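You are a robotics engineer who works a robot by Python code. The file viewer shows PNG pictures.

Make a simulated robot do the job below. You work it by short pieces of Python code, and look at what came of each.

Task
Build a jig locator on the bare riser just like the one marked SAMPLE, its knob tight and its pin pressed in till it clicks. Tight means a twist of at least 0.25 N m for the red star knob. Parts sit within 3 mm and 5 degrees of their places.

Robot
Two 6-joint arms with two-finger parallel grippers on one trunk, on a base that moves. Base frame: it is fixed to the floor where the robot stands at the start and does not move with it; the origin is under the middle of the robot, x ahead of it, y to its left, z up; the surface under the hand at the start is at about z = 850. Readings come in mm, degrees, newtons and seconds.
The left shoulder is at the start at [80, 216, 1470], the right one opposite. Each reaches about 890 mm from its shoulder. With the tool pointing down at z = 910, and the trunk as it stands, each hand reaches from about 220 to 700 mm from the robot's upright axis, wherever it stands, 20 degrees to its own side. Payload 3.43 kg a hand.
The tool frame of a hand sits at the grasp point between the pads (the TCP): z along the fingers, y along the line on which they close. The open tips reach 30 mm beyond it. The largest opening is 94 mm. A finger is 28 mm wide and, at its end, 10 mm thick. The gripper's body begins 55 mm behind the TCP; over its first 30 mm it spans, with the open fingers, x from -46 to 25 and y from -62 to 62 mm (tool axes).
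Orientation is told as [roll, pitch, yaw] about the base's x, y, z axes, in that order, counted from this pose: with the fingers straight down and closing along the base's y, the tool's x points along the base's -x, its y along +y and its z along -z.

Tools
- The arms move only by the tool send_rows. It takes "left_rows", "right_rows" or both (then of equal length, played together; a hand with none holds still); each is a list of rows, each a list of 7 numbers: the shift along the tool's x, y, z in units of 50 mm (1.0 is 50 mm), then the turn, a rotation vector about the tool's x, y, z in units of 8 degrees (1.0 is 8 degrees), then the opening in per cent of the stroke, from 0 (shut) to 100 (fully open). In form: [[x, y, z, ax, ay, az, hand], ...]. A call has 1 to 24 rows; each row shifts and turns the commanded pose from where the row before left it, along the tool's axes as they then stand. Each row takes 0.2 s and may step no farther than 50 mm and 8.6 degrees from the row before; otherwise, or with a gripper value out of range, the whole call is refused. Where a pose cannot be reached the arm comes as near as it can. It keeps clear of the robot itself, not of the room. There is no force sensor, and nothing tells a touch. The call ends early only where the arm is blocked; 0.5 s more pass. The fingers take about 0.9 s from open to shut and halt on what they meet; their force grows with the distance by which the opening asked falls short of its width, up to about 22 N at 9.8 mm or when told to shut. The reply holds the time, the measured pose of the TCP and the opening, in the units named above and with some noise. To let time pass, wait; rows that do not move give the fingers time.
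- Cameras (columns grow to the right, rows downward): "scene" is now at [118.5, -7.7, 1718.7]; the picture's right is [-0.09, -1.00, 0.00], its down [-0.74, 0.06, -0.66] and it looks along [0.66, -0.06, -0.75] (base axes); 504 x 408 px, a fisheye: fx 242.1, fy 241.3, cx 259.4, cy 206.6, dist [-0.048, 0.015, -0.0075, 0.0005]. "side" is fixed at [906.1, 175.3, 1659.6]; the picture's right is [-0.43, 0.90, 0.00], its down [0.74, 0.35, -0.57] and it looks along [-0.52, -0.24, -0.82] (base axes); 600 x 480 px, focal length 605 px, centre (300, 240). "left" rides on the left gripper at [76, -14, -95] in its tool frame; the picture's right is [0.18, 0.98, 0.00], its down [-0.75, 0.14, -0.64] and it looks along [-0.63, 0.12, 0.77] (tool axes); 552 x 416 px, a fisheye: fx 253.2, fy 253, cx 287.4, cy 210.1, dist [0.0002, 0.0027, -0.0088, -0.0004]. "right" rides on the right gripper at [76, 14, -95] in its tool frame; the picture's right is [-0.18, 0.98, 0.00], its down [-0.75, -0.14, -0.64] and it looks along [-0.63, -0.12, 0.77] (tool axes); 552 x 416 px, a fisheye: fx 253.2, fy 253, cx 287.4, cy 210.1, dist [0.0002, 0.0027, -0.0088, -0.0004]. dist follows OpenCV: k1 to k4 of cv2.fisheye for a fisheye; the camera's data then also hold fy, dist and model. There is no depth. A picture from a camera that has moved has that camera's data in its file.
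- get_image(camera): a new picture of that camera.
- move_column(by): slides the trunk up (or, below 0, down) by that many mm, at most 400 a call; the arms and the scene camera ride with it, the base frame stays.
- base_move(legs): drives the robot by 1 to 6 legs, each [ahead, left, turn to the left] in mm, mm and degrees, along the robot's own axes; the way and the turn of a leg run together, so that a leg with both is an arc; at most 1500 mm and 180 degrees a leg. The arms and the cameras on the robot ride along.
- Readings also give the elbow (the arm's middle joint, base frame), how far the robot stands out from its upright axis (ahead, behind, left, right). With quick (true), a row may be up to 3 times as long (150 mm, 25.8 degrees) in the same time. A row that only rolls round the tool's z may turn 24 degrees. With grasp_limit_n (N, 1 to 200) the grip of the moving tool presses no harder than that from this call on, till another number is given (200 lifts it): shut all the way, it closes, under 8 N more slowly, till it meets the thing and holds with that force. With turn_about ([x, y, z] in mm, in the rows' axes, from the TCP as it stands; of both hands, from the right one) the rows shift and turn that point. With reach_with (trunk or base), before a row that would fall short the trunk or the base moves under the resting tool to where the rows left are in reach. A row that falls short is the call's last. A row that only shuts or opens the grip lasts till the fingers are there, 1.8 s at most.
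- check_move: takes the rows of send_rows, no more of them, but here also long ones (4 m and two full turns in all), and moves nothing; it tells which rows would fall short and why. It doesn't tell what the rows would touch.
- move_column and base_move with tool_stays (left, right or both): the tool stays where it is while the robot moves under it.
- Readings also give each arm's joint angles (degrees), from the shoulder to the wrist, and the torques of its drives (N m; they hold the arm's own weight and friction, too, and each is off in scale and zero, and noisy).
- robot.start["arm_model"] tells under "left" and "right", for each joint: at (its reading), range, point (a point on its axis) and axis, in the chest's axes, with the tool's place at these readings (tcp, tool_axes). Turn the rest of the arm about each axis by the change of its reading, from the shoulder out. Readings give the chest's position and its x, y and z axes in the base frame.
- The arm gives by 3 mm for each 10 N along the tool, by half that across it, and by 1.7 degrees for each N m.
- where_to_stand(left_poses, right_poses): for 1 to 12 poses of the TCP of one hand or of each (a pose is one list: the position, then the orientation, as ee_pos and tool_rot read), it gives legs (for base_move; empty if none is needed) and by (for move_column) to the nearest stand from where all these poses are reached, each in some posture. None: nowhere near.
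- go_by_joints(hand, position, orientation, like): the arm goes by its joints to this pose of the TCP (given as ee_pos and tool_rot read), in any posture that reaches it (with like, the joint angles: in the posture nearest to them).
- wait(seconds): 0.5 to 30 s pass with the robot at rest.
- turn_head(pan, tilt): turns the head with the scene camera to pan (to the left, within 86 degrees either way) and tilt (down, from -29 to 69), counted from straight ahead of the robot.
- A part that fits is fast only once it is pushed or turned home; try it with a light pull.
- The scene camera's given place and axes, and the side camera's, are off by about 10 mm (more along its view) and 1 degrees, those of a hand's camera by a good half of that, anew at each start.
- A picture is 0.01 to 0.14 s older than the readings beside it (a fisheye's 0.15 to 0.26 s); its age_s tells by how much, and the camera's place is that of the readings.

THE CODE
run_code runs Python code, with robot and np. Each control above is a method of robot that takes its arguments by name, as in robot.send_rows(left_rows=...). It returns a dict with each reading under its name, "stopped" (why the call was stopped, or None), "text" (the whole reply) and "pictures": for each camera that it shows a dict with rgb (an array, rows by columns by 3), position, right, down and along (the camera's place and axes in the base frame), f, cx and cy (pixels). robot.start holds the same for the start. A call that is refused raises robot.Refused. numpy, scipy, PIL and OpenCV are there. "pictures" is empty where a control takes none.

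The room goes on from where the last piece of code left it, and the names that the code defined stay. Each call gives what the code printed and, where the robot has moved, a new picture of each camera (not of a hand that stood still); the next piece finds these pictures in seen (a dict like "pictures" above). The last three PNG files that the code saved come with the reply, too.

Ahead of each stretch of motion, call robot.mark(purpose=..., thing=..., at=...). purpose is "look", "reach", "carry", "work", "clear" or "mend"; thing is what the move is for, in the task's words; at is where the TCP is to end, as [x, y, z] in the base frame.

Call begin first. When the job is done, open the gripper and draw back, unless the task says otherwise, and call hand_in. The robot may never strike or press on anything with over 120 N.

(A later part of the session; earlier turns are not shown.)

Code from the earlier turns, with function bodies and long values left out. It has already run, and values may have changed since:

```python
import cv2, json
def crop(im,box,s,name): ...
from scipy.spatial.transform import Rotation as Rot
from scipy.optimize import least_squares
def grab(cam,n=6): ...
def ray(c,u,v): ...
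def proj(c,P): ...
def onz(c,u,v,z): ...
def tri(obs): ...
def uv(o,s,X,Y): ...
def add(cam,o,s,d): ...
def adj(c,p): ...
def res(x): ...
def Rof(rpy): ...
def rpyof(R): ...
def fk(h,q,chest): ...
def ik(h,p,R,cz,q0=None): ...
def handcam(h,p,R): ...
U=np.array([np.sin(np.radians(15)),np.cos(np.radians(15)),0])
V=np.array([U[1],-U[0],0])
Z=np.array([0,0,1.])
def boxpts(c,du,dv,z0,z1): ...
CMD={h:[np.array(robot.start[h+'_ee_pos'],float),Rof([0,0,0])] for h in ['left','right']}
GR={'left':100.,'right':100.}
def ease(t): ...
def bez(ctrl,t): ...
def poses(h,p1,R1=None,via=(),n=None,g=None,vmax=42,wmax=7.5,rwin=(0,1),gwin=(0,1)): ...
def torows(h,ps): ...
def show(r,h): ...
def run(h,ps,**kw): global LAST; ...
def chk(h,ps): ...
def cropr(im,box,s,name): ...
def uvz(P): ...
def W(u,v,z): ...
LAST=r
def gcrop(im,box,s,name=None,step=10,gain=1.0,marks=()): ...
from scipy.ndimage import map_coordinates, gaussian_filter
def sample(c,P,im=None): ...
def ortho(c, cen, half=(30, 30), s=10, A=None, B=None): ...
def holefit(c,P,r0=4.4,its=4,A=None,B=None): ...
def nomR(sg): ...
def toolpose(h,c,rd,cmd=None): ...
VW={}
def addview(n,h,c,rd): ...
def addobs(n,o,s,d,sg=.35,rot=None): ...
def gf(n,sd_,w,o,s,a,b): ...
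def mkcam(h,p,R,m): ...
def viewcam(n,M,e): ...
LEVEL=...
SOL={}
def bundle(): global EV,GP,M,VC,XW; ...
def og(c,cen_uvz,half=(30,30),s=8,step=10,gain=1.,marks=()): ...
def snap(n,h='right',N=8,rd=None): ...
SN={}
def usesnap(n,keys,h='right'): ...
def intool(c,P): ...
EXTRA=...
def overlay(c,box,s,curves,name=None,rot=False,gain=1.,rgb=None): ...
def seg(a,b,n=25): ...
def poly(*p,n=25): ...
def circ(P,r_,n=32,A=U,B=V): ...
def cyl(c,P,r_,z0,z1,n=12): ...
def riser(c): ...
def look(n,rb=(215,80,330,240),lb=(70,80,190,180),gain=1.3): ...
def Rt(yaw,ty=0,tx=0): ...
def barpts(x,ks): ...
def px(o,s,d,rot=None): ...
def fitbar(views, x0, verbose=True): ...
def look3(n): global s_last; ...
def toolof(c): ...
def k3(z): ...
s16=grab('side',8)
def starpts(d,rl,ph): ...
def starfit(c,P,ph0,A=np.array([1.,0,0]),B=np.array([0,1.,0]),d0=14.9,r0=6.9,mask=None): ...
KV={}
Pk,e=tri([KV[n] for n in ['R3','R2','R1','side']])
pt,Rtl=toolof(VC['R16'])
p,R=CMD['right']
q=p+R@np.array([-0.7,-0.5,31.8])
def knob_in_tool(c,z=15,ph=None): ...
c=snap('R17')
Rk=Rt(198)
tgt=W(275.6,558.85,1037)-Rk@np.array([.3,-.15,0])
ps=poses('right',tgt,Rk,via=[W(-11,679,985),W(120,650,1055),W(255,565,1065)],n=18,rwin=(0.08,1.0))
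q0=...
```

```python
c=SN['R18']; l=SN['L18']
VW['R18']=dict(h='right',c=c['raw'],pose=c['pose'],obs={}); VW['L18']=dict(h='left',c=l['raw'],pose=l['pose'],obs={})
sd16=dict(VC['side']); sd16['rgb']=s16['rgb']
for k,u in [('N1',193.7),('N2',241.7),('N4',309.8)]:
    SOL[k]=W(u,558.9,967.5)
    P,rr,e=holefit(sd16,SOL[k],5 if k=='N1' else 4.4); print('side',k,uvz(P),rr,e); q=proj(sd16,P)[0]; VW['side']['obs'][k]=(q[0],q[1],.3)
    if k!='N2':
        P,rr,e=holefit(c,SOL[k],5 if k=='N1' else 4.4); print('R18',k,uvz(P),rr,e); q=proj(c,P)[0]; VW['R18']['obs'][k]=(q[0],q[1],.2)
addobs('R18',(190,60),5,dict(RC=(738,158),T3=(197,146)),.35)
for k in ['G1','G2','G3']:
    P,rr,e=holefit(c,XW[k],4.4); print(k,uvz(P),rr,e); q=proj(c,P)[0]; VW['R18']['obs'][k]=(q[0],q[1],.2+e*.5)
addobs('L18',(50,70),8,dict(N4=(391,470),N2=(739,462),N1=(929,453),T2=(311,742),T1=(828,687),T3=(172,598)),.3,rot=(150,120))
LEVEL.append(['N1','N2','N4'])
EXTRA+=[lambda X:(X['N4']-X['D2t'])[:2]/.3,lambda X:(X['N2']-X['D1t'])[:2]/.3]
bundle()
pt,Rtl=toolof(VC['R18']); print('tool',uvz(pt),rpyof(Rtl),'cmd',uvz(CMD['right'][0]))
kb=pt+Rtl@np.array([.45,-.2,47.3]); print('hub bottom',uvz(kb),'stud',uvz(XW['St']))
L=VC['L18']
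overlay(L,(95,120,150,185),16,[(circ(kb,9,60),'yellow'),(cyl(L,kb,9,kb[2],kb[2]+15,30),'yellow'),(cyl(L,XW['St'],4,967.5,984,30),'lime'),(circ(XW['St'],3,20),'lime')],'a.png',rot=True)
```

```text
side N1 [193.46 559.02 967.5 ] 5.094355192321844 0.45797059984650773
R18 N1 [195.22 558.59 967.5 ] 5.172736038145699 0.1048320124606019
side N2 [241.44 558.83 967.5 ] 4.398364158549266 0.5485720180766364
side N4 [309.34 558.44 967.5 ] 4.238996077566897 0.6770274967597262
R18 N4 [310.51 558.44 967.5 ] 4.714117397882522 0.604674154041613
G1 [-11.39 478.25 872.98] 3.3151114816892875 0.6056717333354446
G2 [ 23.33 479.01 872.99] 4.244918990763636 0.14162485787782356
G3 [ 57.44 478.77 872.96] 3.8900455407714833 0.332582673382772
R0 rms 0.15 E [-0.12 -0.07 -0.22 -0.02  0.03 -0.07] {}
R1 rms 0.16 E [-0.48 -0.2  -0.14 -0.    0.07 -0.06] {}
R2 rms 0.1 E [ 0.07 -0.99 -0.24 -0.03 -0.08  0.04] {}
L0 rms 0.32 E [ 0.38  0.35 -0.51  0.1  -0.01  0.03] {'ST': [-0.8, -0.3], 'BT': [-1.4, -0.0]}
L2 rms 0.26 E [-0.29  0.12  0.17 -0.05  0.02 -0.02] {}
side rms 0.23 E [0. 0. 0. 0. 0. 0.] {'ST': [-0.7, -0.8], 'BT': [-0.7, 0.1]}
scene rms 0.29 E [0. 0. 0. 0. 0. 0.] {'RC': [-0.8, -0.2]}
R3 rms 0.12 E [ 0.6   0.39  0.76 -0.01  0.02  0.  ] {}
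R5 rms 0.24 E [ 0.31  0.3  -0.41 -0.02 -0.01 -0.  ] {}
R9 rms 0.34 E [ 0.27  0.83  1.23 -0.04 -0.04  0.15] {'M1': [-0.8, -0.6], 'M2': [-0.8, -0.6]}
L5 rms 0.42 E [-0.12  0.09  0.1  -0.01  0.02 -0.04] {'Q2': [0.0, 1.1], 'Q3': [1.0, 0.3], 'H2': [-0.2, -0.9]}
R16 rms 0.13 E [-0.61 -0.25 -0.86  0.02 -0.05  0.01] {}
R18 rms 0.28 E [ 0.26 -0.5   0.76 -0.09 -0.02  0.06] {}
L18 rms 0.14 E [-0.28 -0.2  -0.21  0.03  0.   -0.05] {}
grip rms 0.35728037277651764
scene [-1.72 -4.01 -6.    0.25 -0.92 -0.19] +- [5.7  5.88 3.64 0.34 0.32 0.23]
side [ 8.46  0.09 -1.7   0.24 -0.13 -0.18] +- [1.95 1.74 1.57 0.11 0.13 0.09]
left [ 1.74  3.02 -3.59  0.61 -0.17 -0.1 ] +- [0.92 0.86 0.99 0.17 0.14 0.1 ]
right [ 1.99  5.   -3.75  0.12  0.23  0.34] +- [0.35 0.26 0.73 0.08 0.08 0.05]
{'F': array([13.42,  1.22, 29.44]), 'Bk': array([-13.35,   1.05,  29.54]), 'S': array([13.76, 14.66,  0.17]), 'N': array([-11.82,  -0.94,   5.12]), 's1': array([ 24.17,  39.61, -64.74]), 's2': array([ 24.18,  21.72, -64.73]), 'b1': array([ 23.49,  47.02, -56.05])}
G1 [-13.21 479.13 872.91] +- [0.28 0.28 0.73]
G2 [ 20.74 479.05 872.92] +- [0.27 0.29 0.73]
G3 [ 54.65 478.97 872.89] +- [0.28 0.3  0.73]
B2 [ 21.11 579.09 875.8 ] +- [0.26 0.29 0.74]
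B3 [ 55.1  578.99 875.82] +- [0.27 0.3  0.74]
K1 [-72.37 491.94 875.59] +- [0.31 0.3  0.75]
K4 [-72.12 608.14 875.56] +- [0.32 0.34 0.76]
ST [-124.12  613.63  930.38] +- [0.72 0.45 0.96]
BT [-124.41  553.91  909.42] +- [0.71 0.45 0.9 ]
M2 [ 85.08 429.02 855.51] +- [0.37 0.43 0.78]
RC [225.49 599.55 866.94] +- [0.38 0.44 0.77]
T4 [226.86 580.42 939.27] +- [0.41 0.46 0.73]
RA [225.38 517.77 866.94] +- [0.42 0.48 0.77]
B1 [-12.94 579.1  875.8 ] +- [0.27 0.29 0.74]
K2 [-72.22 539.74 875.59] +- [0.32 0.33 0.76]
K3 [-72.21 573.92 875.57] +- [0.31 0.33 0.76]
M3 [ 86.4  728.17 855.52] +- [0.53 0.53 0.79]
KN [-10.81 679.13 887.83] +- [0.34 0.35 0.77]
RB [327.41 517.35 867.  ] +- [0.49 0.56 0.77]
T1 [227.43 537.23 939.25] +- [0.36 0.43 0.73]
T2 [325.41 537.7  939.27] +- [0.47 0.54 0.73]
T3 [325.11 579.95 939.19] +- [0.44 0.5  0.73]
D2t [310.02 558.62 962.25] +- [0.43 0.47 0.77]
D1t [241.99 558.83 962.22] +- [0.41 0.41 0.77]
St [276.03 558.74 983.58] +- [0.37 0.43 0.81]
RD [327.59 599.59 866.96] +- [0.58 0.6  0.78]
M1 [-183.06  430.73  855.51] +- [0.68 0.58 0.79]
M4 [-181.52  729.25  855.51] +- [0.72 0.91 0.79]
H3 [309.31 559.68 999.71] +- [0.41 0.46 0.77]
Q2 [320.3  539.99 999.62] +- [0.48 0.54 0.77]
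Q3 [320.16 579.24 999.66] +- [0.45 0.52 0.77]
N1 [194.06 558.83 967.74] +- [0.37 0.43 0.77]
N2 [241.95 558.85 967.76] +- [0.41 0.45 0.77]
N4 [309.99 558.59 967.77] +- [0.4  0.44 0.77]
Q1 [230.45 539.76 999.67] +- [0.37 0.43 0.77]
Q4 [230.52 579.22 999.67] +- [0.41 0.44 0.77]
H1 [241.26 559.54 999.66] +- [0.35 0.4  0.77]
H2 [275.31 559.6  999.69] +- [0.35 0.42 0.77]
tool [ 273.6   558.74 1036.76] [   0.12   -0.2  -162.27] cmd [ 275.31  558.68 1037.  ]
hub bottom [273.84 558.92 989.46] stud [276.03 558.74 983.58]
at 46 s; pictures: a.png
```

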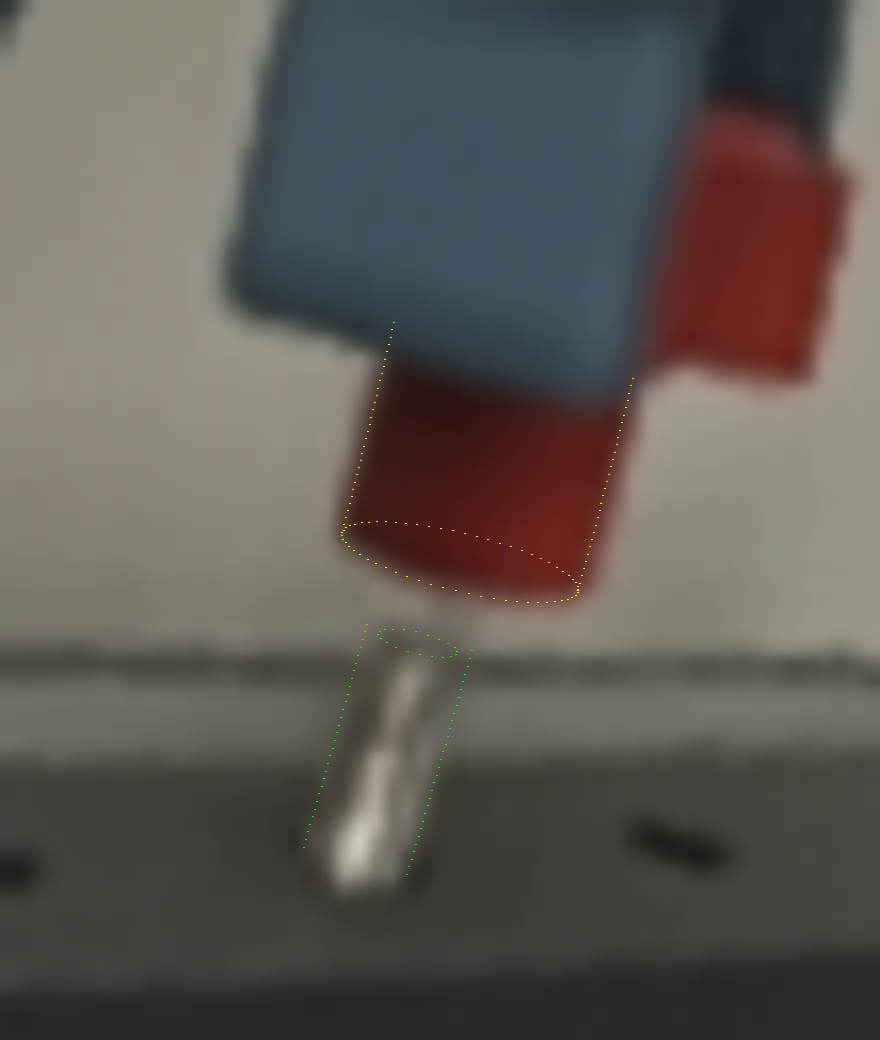

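```python
p,R=CMD['right']
q=p+2.1*U-0.15*V-4.3*Z
r=run('right',poses('right',q,n=3))
def regcam(c,prev,prevcam,box_list):
    pass
def register(c,pts,sg=(.8,.12)):
    # refit a hand camera's pose on known points {name:(u,v)}
    def camof(e):
        q=dict(c); Rr=Rot.from_rotvec(np.radians(e[3:])).as_matrix(); q['position']=c['position']+e[:3]
        for k in('right','down','along'): q[k]=Rr@c[k]
        return q
    P=np.array([XW[k] for k in pts]); o=np.array([pts[k][:2] for k in pts])
    s=least_squares(lambda e:np.r_[e/np.r_[[sg[0]]*3,[sg[1]]*3],((proj(camof(e),P)-o)/.25).ravel()],np.zeros(6),loss='soft_l1',f_scale=2)
    print('  reg',s.x,'rms',np.sqrt(((proj(camof(s.x),P)-o)**2).mean()).round(2)); q=camof(s.x)
    if q['f']>250: q['pose']=toolof(q)
    return q
def autoreg(c,keys):
    pts={}
    for k in keys:
        P,rr,e=holefit(c,XW[k],5 if k in('N1','K1') else 4.4); pts[k]=proj(c,P)[0]
    return register(c,pts)
def leftcam(n):
    q=dict(VC['L18']); q['rgb']=SN[n]['rgb']; return q
c=snap('R19'); l=snap('L19','left')
c=autoreg(c,['N1','N4','G2','G3']); pt,Rtl=c['pose']; kb=pt+Rtl@np.array([.45,-.2,47.3]); print('tool',uvz(pt),'hub bottom',uvz(kb),'stud',uvz(XW['St']))
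L=leftcam('L19')
overlay(L,(95,120,150,185),16,[(circ(kb,10,60),'yellow'),(cyl(L,kb,10,kb[2],kb[2]+15,30),'yellow'),(cyl(L,XW['St'],4,967.5,984,30),'lime'),(cyl(L,XW['St'],10,984,1000,20),'cyan')],'a.png',rot=True)
```

```text
right t 46.8 stop None pos [610.5, 122.2, 1031.1] rot [0.0, 0.0, -161.8] w 39.1 | cmd [ 611.3  123.4 1032.7] [   0.    0. -162.]
   q [-32.5, 52.8, 0.0, 48.5, 0.0, -101.5, -165.8] tau [-0.02, 23.45, -0.16, 6.7, 0.03, 0.05, -0.12] chest [0.5, 0.4, 1400.5]
   camtool [ 612.04  121.87 1030.53] [  -0.03   -0.24 -161.79] read [ 610.5  122.2 1031.1] [   0.     0.  -161.8]
   camtool [ 577.48  326.48 1040.66] [  0.06 -45.18 -24.85] read [ 575.3  326.3 1040.3] [ -0.  -45.  -24.8]
  reg [-0.33  0.92  0.94 -0.02  0.06  0.04] rms 0.06
tool [ 276.78  558.23 1031.84] hub bottom [277.13 558.37 984.54] stud [276.03 558.74 983.58]
at 47 s; pictures: scene, right, side, a.png
```

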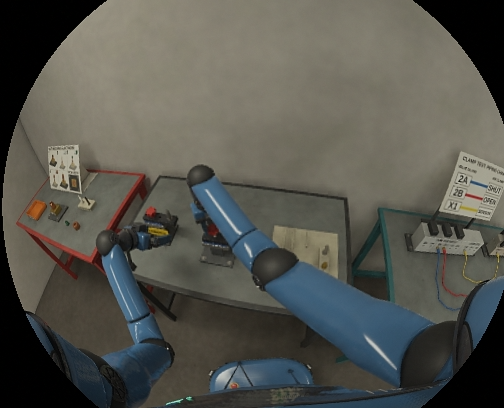

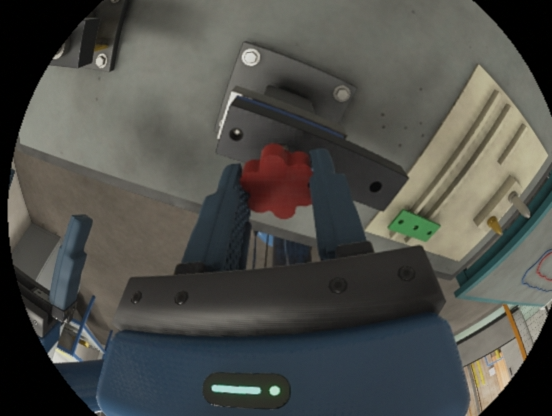

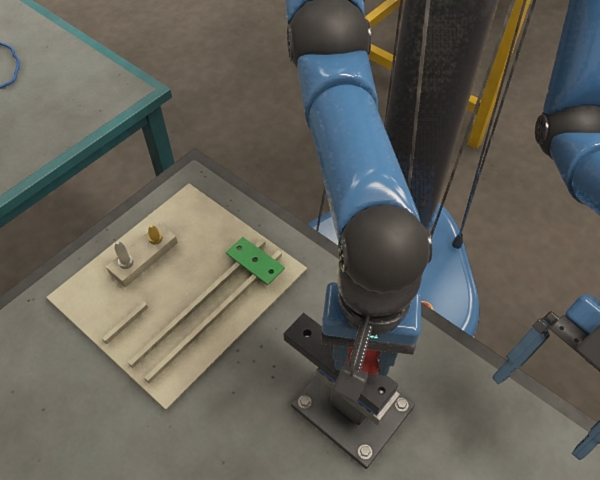

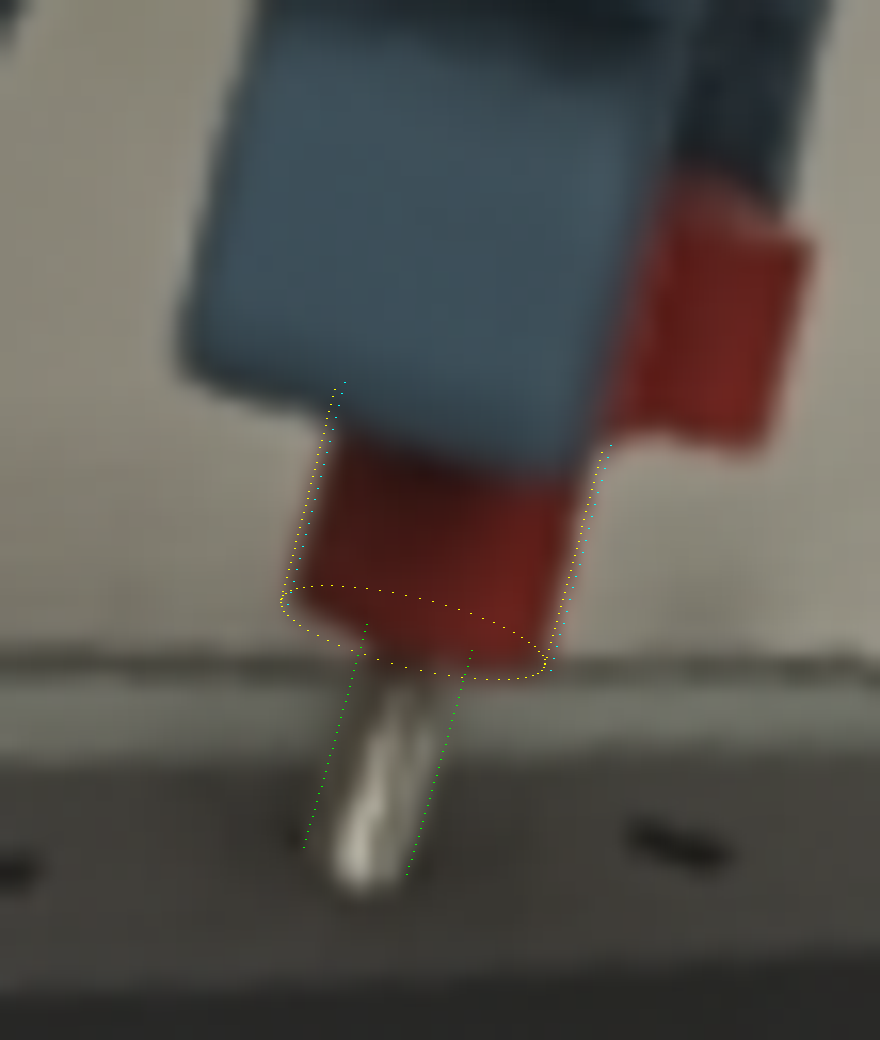

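```python
p,R=CMD['right']
q=p-0.6*U+0.25*V
r=run('right',[(q-1*Z,R,0),(q-2.5*Z,R,0),(q-4*Z,R,0),(q-5.5*Z,R,0)])
def hubz(L,verbose=True):
    # height of the hub's lower edge, from the left camera (front edge of the hub)
    d=L['position']-XW['St']; d[2]=0; d/=np.linalg.norm(d); nrm=np.cross(d,Z); zs=np.arange(960,1000,.1); out=[]
    for a in (-45,-30,30,45):
        a=np.radians(a); b=XW['St']*[1,1,0]+9.8*(np.cos(a)*d+np.sin(a)*nrm)
        S=sample(L,b+zs[:,None]*Z); red=(S[:,0]-S[:,1])/(S.sum(1)+30)
        th=(np.percentile(red,90)+np.median(red[:30]))/2; out.append(zs[np.argmax(red>th)])
    return np.round(np.mean(out),2),np.round(out,1)
print('before',hubz(leftcam('L18')),hubz(leftcam('L19')))
def knoblook(n,keys=('N1','N4','G2','G3'),reg=True):
    c=snap('R'+n,N=4); l=snap('L'+n,'left',N=6); L=leftcam('L'+n)
    if reg:
        c=autoreg(c,keys); pt,Rtl=c['pose']; print('tool',uvz(pt),'hub bottom',uvz(pt+Rtl@np.array([.45,-.2,47.3])))
    print('knob in tool',knob_in_tool(c),'hubz',hubz(L))
    overlay(L,(85,110,160,185),12,[(cyl(L,XW['St'],4,967.5,984,30),'lime'),(cyl(L,XW['St'],10,968,1000,32),'cyan')],'a.png',rot=True)
knoblook('20')
```

```text
right t 47.9 stop None pos [610.5, 122.1, 1025.4] rot [0.0, 0.0, -161.8] w 39.1 | cmd [ 611.38  122.76 1027.2 ] [   0.    0. -162.]
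   q [-32.4, 52.8, 0.0, 47.6, 0.1, -100.5, -165.8] tau [-0.13, 23.49, -0.25, 6.75, -0.03, 0.17, -0.06] chest [0.2, 0.3, 1400.5]
before (np.float64(990.78), array([990.4, 990.5, 991.1, 991.1])) (np.float64(985.4), array([985.3, 985.2, 985.5, 985.6]))
   camtool [ 611.4   122.01 1025.45] [  -0.12   -0.17 -161.84] read [ 610.5  122.1 1025.4] [   0.     0.  -161.8]
   camtool [ 577.28  326.38 1040.77] [  0.08 -45.18 -24.86] read [ 575.1  326.2 1040.5] [ -0.1 -45.1 -24.9]
  reg [ 0.5   0.42  1.74 -0.11  0.06  0.05] rms 0.09
tool [ 276.28  558.89 1027.26] hub bottom [276.59 559.05 979.95]
knob in tool (array([ 0.47, -0.19, 15.  ]), np.float64(-0.047496643249209415), np.float64(14.996654225930023), np.float64(6.743820739153966)) hubz (np.float64(981.25), array([981.4, 981.3, 981.1, 981.2]))
at 48 s; pictures: scene, right, side, a.png
```

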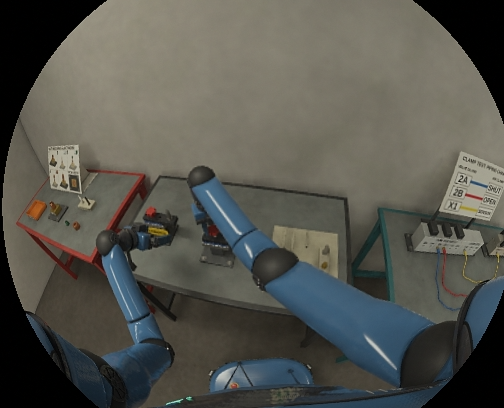

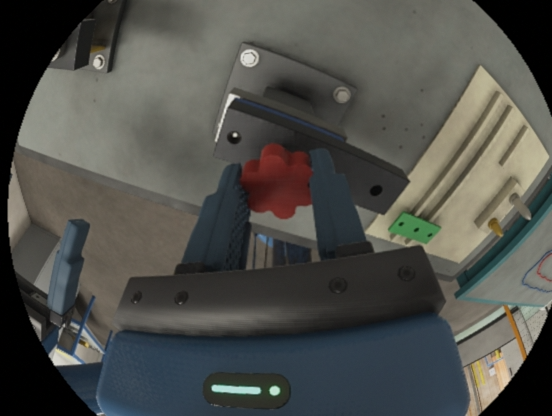

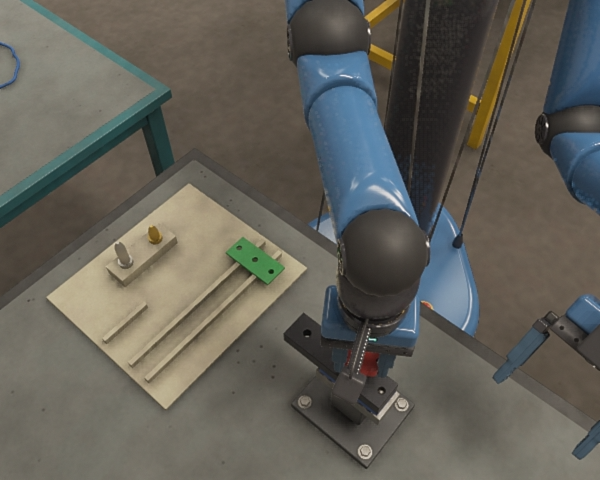

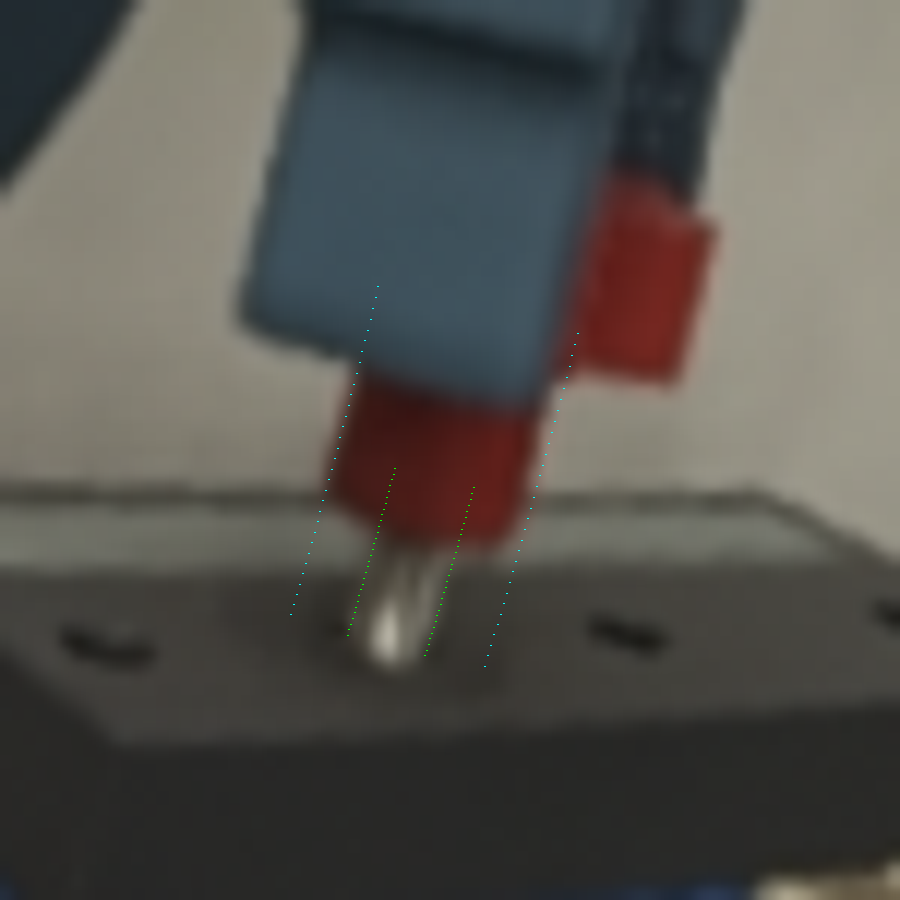

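```python
p,R=CMD['right']
q=p-0.3*U-0.1*V
r=run('right',[(q-1.5*Z,R,0),(q-3*Z,R,0),(q-4.5*Z,R,0)])
knoblook('21')
```

```text
right t 48.7 stop None pos [611.7, 123.4, 1022.2] rot [0.0, 0.0, -161.8] w 39.1 | cmd [ 611.21  122.49 1022.7 ] [   0.    0. -162.]
   q [-32.4, 52.5, 0.0, 47.5, 0.0, -100.1, -165.8] tau [0.08, 22.87, -0.26, 7.01, 0.03, 0.03, -0.06] chest [0.5, 0.5, 1400.5]
   camtool [ 611.17  120.26 1022.45] [   0.09   -0.13 -161.8 ] read [ 611.7  123.4 1022.2] [   0.     0.  -161.8]
   camtool [ 577.48  326.59 1040.66] [  0.06 -45.18 -24.84] read [ 575.3  326.4 1040.3] [  0.1 -45.1 -24.8]
  reg [-0.26  0.1   0.66 -0.02  0.03  0.02] rms 0.05
tool [ 275.89  558.77 1023.02] hub bottom [276.22 558.99 975.72]
knob in tool (array([ 0.5 , -0.18, 15.  ]), np.float64(-0.25595689117491344), np.float64(14.936494181443049), np.float64(6.788255161136978)) hubz (np.float64(976.6), array([976.4, 976.4, 976.7, 976.9]))
at 49 s; pictures: scene, right, side, a.png
```

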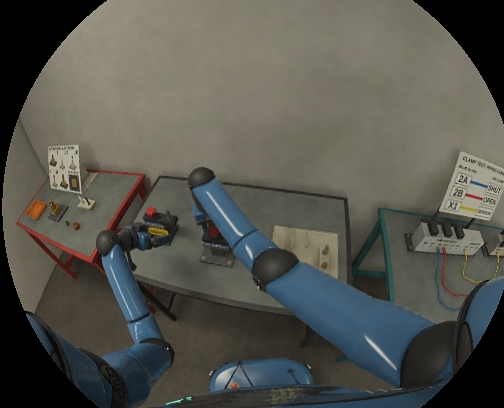

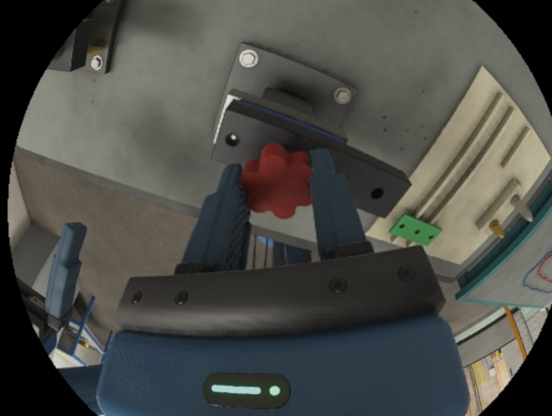

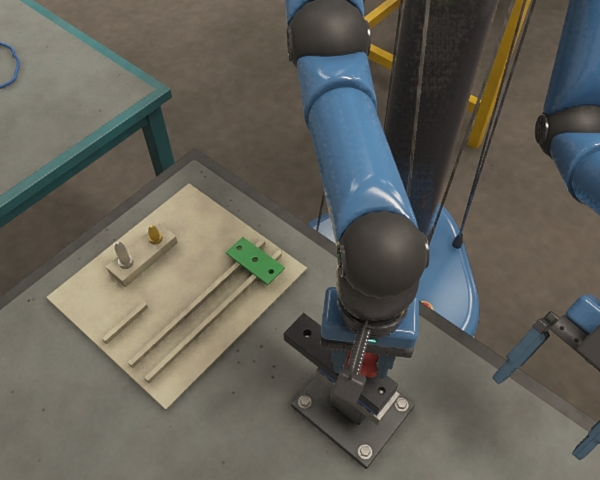

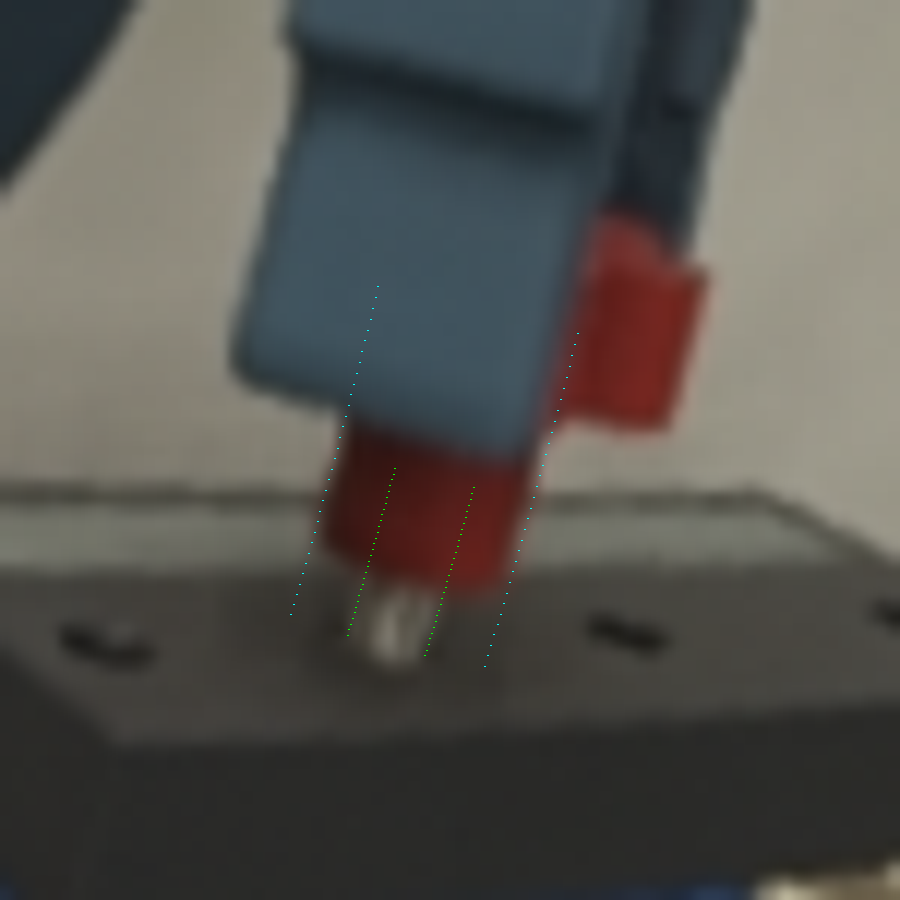

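```python
p,R=CMD['right']
q=p-0.1*U-0.1*V
r=run('right',[(q-1.5*Z,R,0),(q-3*Z,R,0),(q-4.5*Z,R,0),(q-6*Z,R,0)])
knoblook('22')
```

```text
right t 49.8 stop None pos [610.5, 121.5, 1020.6] rot [-0.1, 0.1, -161.8] w 39.1 | cmd [ 611.09  122.42 1016.7 ] [   0.    0. -162.]
   q [-32.4, 52.7, 0.0, 46.6, 0.1, -99.4, -165.8] tau [-0.34, 18.62, -0.21, 4.21, -0.06, 0.07, -0.08] chest [-1.7, 0.1, 1400.0]
   camtool [ 611.19  122.25 1020.68] [  -0.08   -0.12 -161.89] read [ 610.5  121.5 1020.6] [  -0.1    0.1 -161.8]
   camtool [ 575.17  326.42 1041.5 ] [  0.02 -45.11 -24.8 ] read [ 574.8  325.3 1041.3] [  0.  -45.1 -24.9]
  reg [-0.14  0.42 -0.41 -0.02  0.    0.06] rms 0.09
tool [ 276.07  558.28 1020.23] hub bottom [276.53 558.5  972.93]
knob in tool (array([ 0.46, -0.19, 15.  ]), np.float64(-0.24330483103657247), np.float64(14.687655441558496), np.float64(6.946582705121078)) hubz (np.float64(972.68), array([972.7, 972.6, 972.7, 972.7]))
at 50 s; pictures: scene, side, a.png
```

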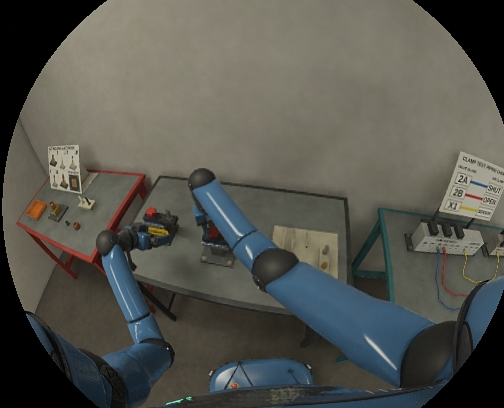

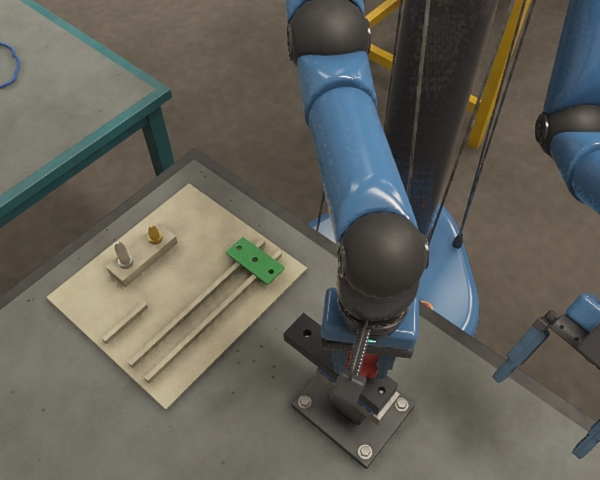

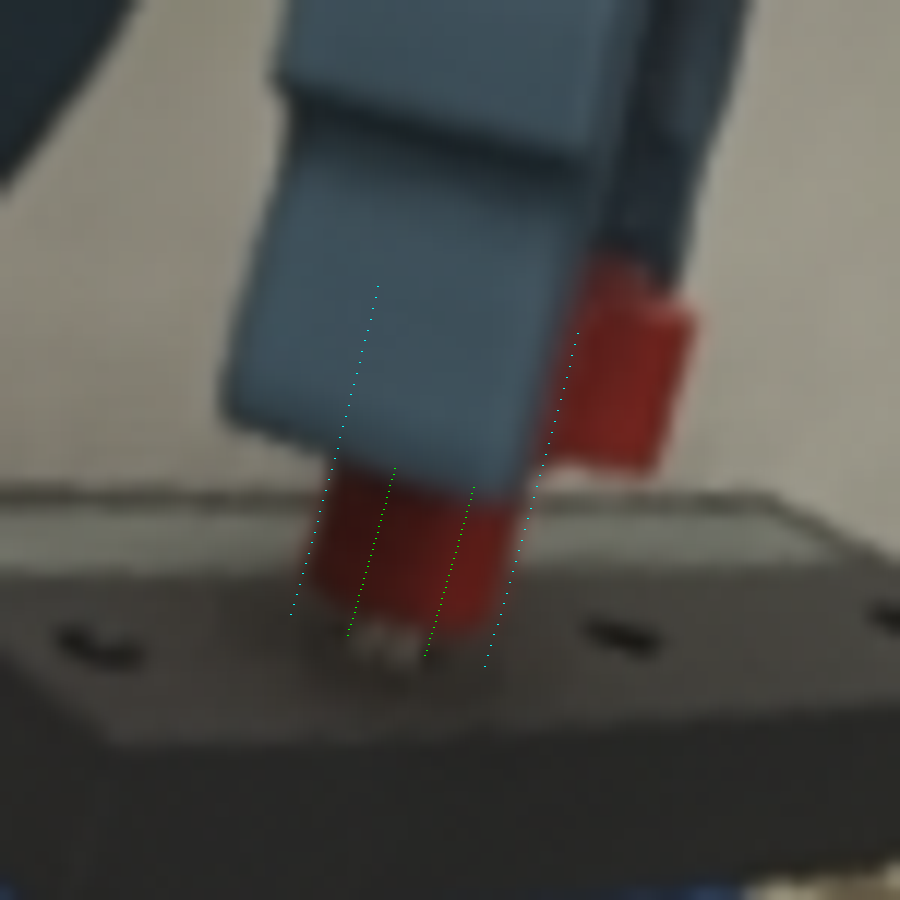

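```python
YAW=198.
def roll_rows(total,g,wmax=23.5):
    n=int(np.ceil(abs(total)/wmax))+1
    w=np.ones(n); w[0]=w[-1]=.5
    if n==2: w=np.ones(2)
    w=w/w.sum()*total
    return [[0,0,0,0,0,float(a/8),float(g)] for a in w]
def send(rows,**kw):
    global LAST,YAW
    r=robot.send_rows(right_rows=rows,**kw); LAST=r
    p,R=CMD['right']
    for a in rows:
        p=p+R@np.array(a[:3])*50; R=R@Rot.from_rotvec(np.radians(np.array(a[3:6])*8)).as_matrix(); YAW-=a[5]*8
    CMD['right']=[p,R]; GR['right']=rows[-1][6]; show(r,'right')
    if r['stopped']: print(r['text'])
    return r
robot.mark(purpose='work',thing='red star knob',at=list(CMD['right'][0]))
r=send(roll_rows(330,0))
print(YAW,[l for l in r['text'].split('\n') if 'allow' in l])
knoblook('23',reg=False)
```

```text
right t 53.3 stop None pos [611.2, 121.9, 1019.2] rot [-0.1, 0.0, -131.9] w 39.1 | cmd [ 611.09  122.42 1016.7 ] [   0.    0. -132.]
   q [-32.4, 52.7, 0.0, 46.4, 0.0, -99.3, 164.4] tau [-0.45, 19.77, -0.25, 5.21, -0.01, 0.3, -0.04] chest [-1.3, 0.3, 1399.9]
-132.0 ["right joints allow a turn about the tool's z of: [0.0, -330.0]"]
   camtool [ 610.95  122.42 1019.17] [  -0.06   -0.19 -132.  ] read [ 611.2  121.9 1019.2] [  -0.1   -0.  -131.9]
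   camtool [ 575.37  326.64 1041.37] [ -0.   -45.1  -24.77] read [ 575.1  325.5 1041.1] [  0.  -45.1 -24.9]
knob in tool (array([ 0.45, -0.12, 15.  ]), np.float64(-0.10468163787768063), np.float64(14.84259210572781), np.float64(6.838680545773755)) hubz (np.float64(971.13), array([971.4, 971.2, 971.1, 970.8]))
at 53 s; pictures: scene, right, side, a.png
```

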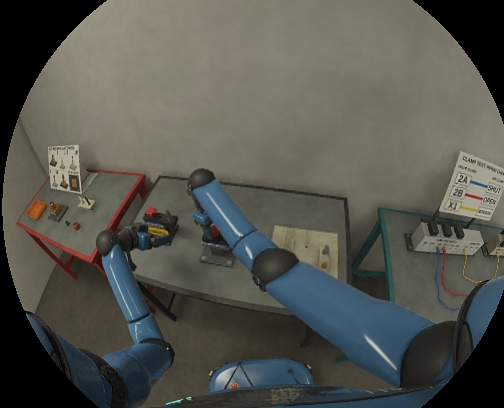

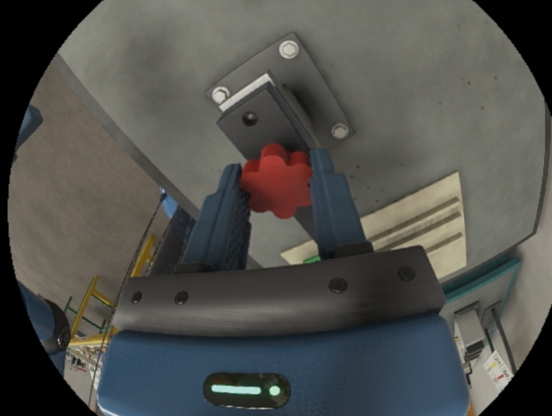

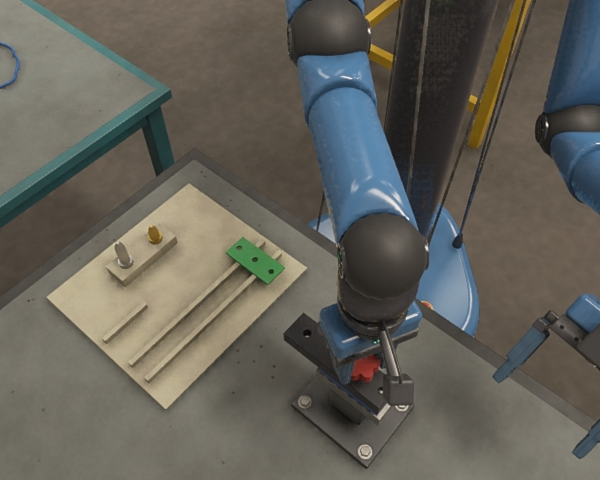

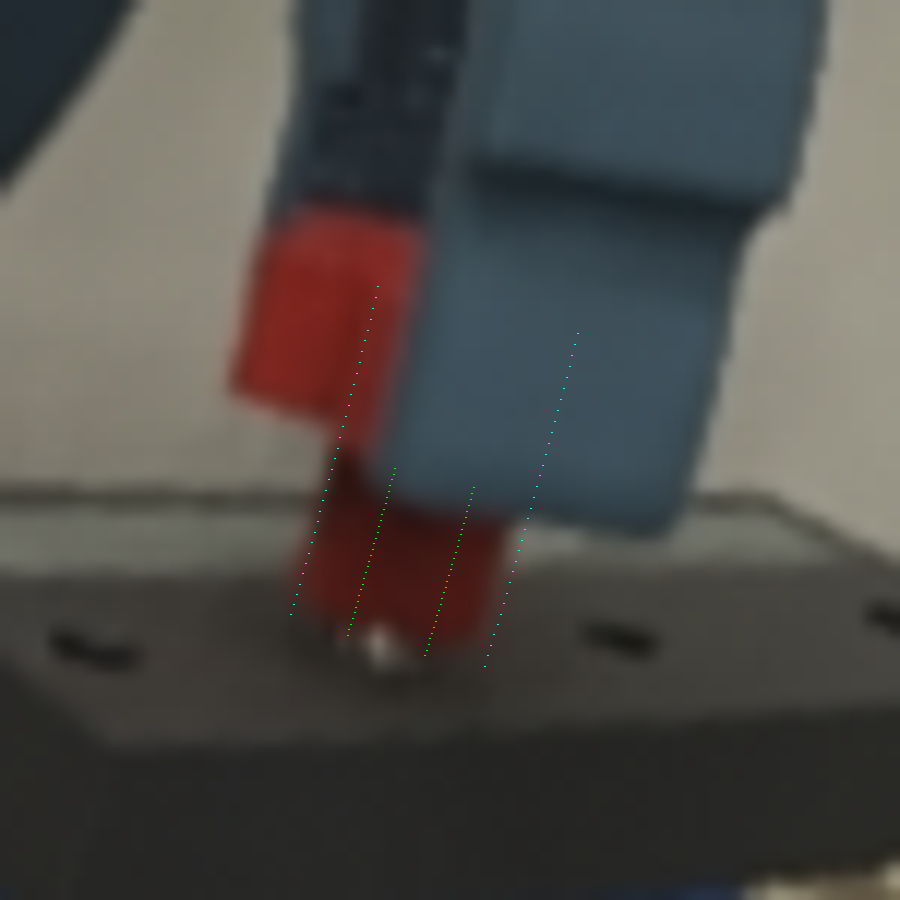

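```python
def rewind(a=300):
    r=send([[0,0,0,0,0,0,55.]]+roll_rows(-a,55)+[[0,0,0,0,0,0,0.]]); return r
r=rewind(); assert not r['stopped'] and 38<r['right_grip_width']<40.5
r=send(roll_rows(300,0))
knoblook('24',reg=False)
```

```text
right t 58.4 stop None pos [611.1, 121.9, 1015.3] rot [0.2, 0.1, 168.0] w 39.1 | cmd [ 611.09  122.42 1016.7 ] [  0.   0. 168.]
   q [-32.5, 52.4, 0.0, 46.6, 0.0, -99.0, -135.5] tau [-1.08, 22.97, -0.25, 6.88, 0.32, -0.21, -0.07] chest [1.2, 1.1, 1400.0]
right t 61.5 stop None pos [611.1, 121.4, 1013.4] rot [0.1, -0.1, -132.0] w 39.1 | cmd [ 611.09  122.42 1016.7 ] [   0.    0. -132.]
   q [-32.5, 52.2, 0.0, 46.8, 0.0, -98.9, 164.4] tau [-0.11, 24.82, -0.24, 7.38, -0.01, -0.48, -0.03] chest [1.1, 1.3, 1399.3]
   camtool [ 611.7   121.78 1014.86] [   0.02    0.02 -131.99] read [ 611.1  121.4 1013.4] [   0.1   -0.1 -132. ]
   camtool [ 576.76  325.19 1039.88] [ -0.09 -45.11 -24.72] read [ 576.8  326.  1038.4] [ -0.2 -45.  -24.7]
knob in tool (array([-2.84, -1.02, 15.  ]), np.float64(-0.247311730164543), np.float64(15.380394187867623), np.float64(7.0587190683655185)) hubz (np.float64(971.35), array([970.8, 971. , 971.4, 972.2]))
at 61 s; pictures: scene, right, side, a.png
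```

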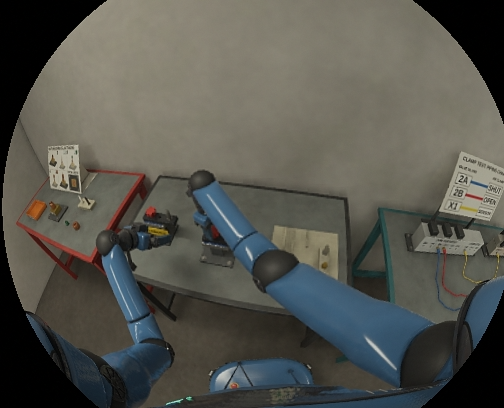

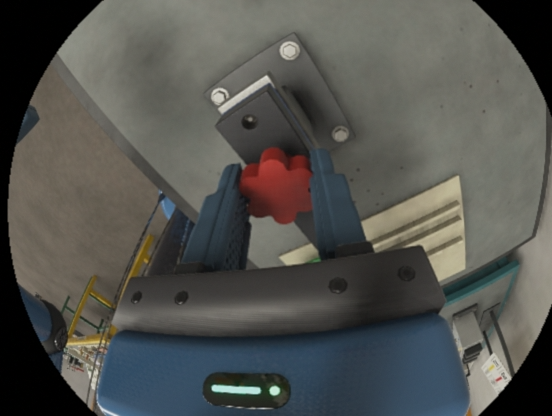

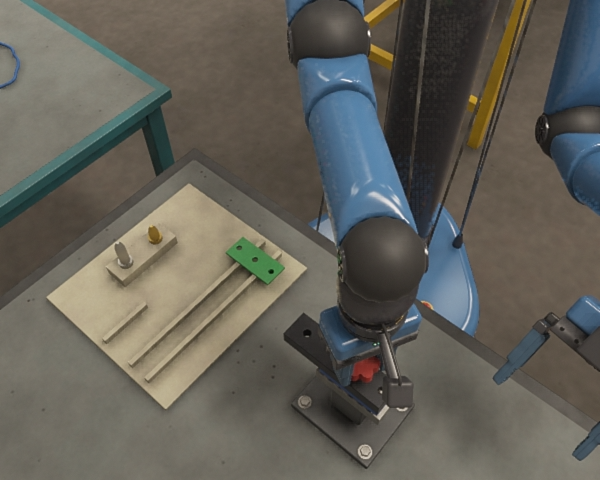

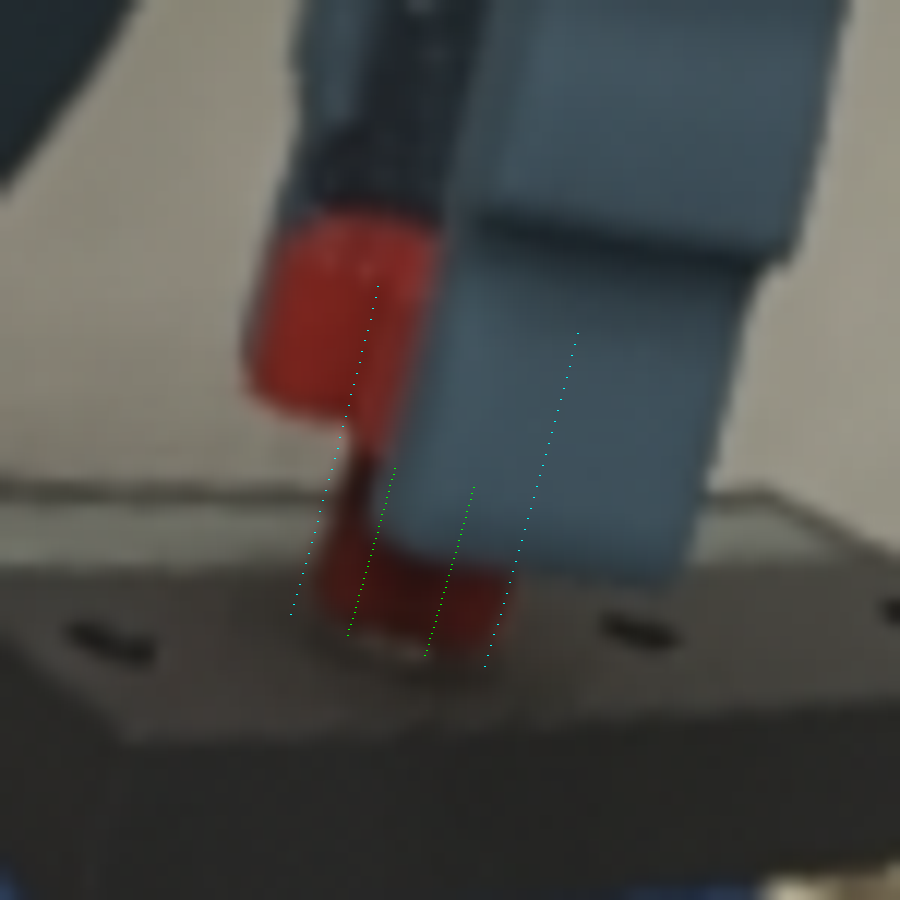

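```python
def track(ref,im,u,v,h=6):
    a=cv2.cvtColor(ref,cv2.COLOR_RGB2GRAY).astype(np.float32); b=cv2.cvtColor(im,cv2.COLOR_RGB2GRAY).astype(np.float32)
    g=np.mgrid[-h:h+1,-h:h+1].astype(float); T=map_coordinates(a,[v+g[0],u+g[1]],order=3); T=(T-T.mean())/T.std()
    def f(d):
        I=map_coordinates(b,[v+g[0]+d[1],u+g[1]+d[0]],order=3); return (((I-I.mean())/I.std())-T).ravel()
    s=least_squares(f,[0.,0.]); return np.array([u,v])+s.x,np.sqrt(np.mean(s.fun**2))
LK=['T1','T2','T3','N4','N2','N1','RA','RB','RD']
def leftcam(n,keys=LK):
    ref=VC['L18']; im=SN[n]['rgb']; pts={}
    for k in keys:
        q,e=track(ref['rgb'],im,*proj(ref,XW[k])[0],h=5)
        if e<.35: pts[k]=q
    q=dict(ref); q['rgb']=im; print('  tracked',list(pts)); return register(q,pts,sg=(1.5,.1))
def knob3(c):
    p,R=c['pose']; P,ph,d_,rl=starfit(c,p+R@np.array([-1.5,-.5,15]),0,A=R[:,0],B=R[:,1]); t=intool(c,P); o=intool(c,c['position'])
    s=21.68/(d_+rl); return o+(t-o)*s,round(ph,1)
for n in ['21','22','23','24']:
    print(n,hubz(leftcam('L'+n)),knob3(SN['R'+n]),SN['R'+n]['pose'][0][2])
```

```text
tracked ['T1', 'T2', 'T3', 'N4', 'N2', 'N1', 'RA', 'RB', 'RD']
  reg [-0.06 -0.17  0.17  0.02  0.    0.  ] rms 0.07
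21 (np.float64(976.75), array([976.5, 976.5, 976.9, 977.1])) (array([ 0.65, -0.15, 14.77]), np.float64(-0.3)) 1022.323975382787
  tracked ['T1', 'T2', 'T3', 'N4', 'N2', 'N1', 'RA', 'RB', 'RD']
  reg [-0.63 -0.16  0.51  0.04 -0.03  0.01] rms 0.07
22 (np.float64(973.03), array([972.9, 972.8, 973.1, 973.3])) (array([ 0.3 , -0.23, 15.25]), np.float64(-0.3)) 1020.6381801140888
  tracked ['T1', 'T2', 'N4', 'N2', 'N1', 'RA', 'RB', 'RD']
  reg [-0.69 -0.63  0.77  0.06 -0.01  0.  ] rms 0.13
23 (np.float64(971.68), array([971.8, 971.7, 971.6, 971.6])) (array([ 0.44, -0.11, 15.02]), np.float64(-0.1)) 1019.1859799073211
  tracked ['T1', 'T2', 'N4', 'N1', 'RA', 'RB', 'RD']
  reg [ 0.62 -0.11 -0.33  0.03 -0.01  0.01] rms 0.13
24 (np.float64(970.85), array([970.6, 970.6, 971. , 971.2])) (array([-0.09, -0.35, 11.14]), np.float64(-0.2)) 1014.132200969131
at 61 s; pictures: none, as the robot has not moved
```

```python
def knoblook(n):
    c=snap('R'+n,N=4); l=snap('L'+n,'left',N=6); L=leftcam('L'+n); k=knob3(c)
    print('knob in tool',k,'top z',c['pose'][0][2]-k[0][2],'hubz',hubz(L))
    overlay(L,(85,110,160,185),12,[(circ(XW['St']*[1,1,0]+967.75*Z,10,40),'cyan')],'a.png',rot=True,gain=1.5)
r=rewind(); assert not r['stopped'] and 38<r['right_grip_width']<40.5
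r=send(roll_rows(300,0))
knoblook('25')
```

```text
right t 66.4 stop None pos [610.3, 122.2, 1015.0] rot [0.1, 0.0, 168.3] w 39.1 | cmd [ 611.09  122.42 1016.7 ] [  0.   0. 168.]
   q [-32.5, 52.4, 0.0, 46.5, -0.1, -98.9, -135.7] tau [-0.21, 22.5, -0.32, 6.74, -0.06, 0.18, -0.13] chest [0.4, 0.5, 1400.0]
right t 70.0 stop None pos [611.2, 122.4, 1014.6] rot [0.0, 0.1, -132.1] w 39.1 | cmd [ 611.09  122.42 1016.7 ] [   0.    0. -132.]
   q [-32.5, 52.1, 0.0, 47.0, 0.0, -99.0, 164.6] tau [-1.27, 24.61, -0.28, 7.72, 0.23, -0.36, -0.13] chest [1.6, 0.2, 1400.8]
   camtool [ 609.72  121.87 1015.09] [   0.01    0.01 -132.18] read [ 611.2  122.4 1014.6] [   0.     0.1 -132.1]
   camtool [ 576.71  326.22 1040.94] [  0.01 -45.13 -24.89] read [ 576.2  325.4 1039.5] [ -0.1 -45.  -24.9]
  tracked ['T1', 'T2', 'T3', 'N4', 'N1', 'RA', 'RB', 'RD']
  reg [ 0.1  -0.13 -0.01  0.01  0.    0.02] rms 0.05
knob in tool (array([ 0.48, -0.16, 12.41]), np.float64(-0.0)) top z 1002.438015672591 hubz (np.float64(969.78), array([969.5, 969.7, 969.9, 970. ]))
at 70 s; pictures: scene, side, a.png
```

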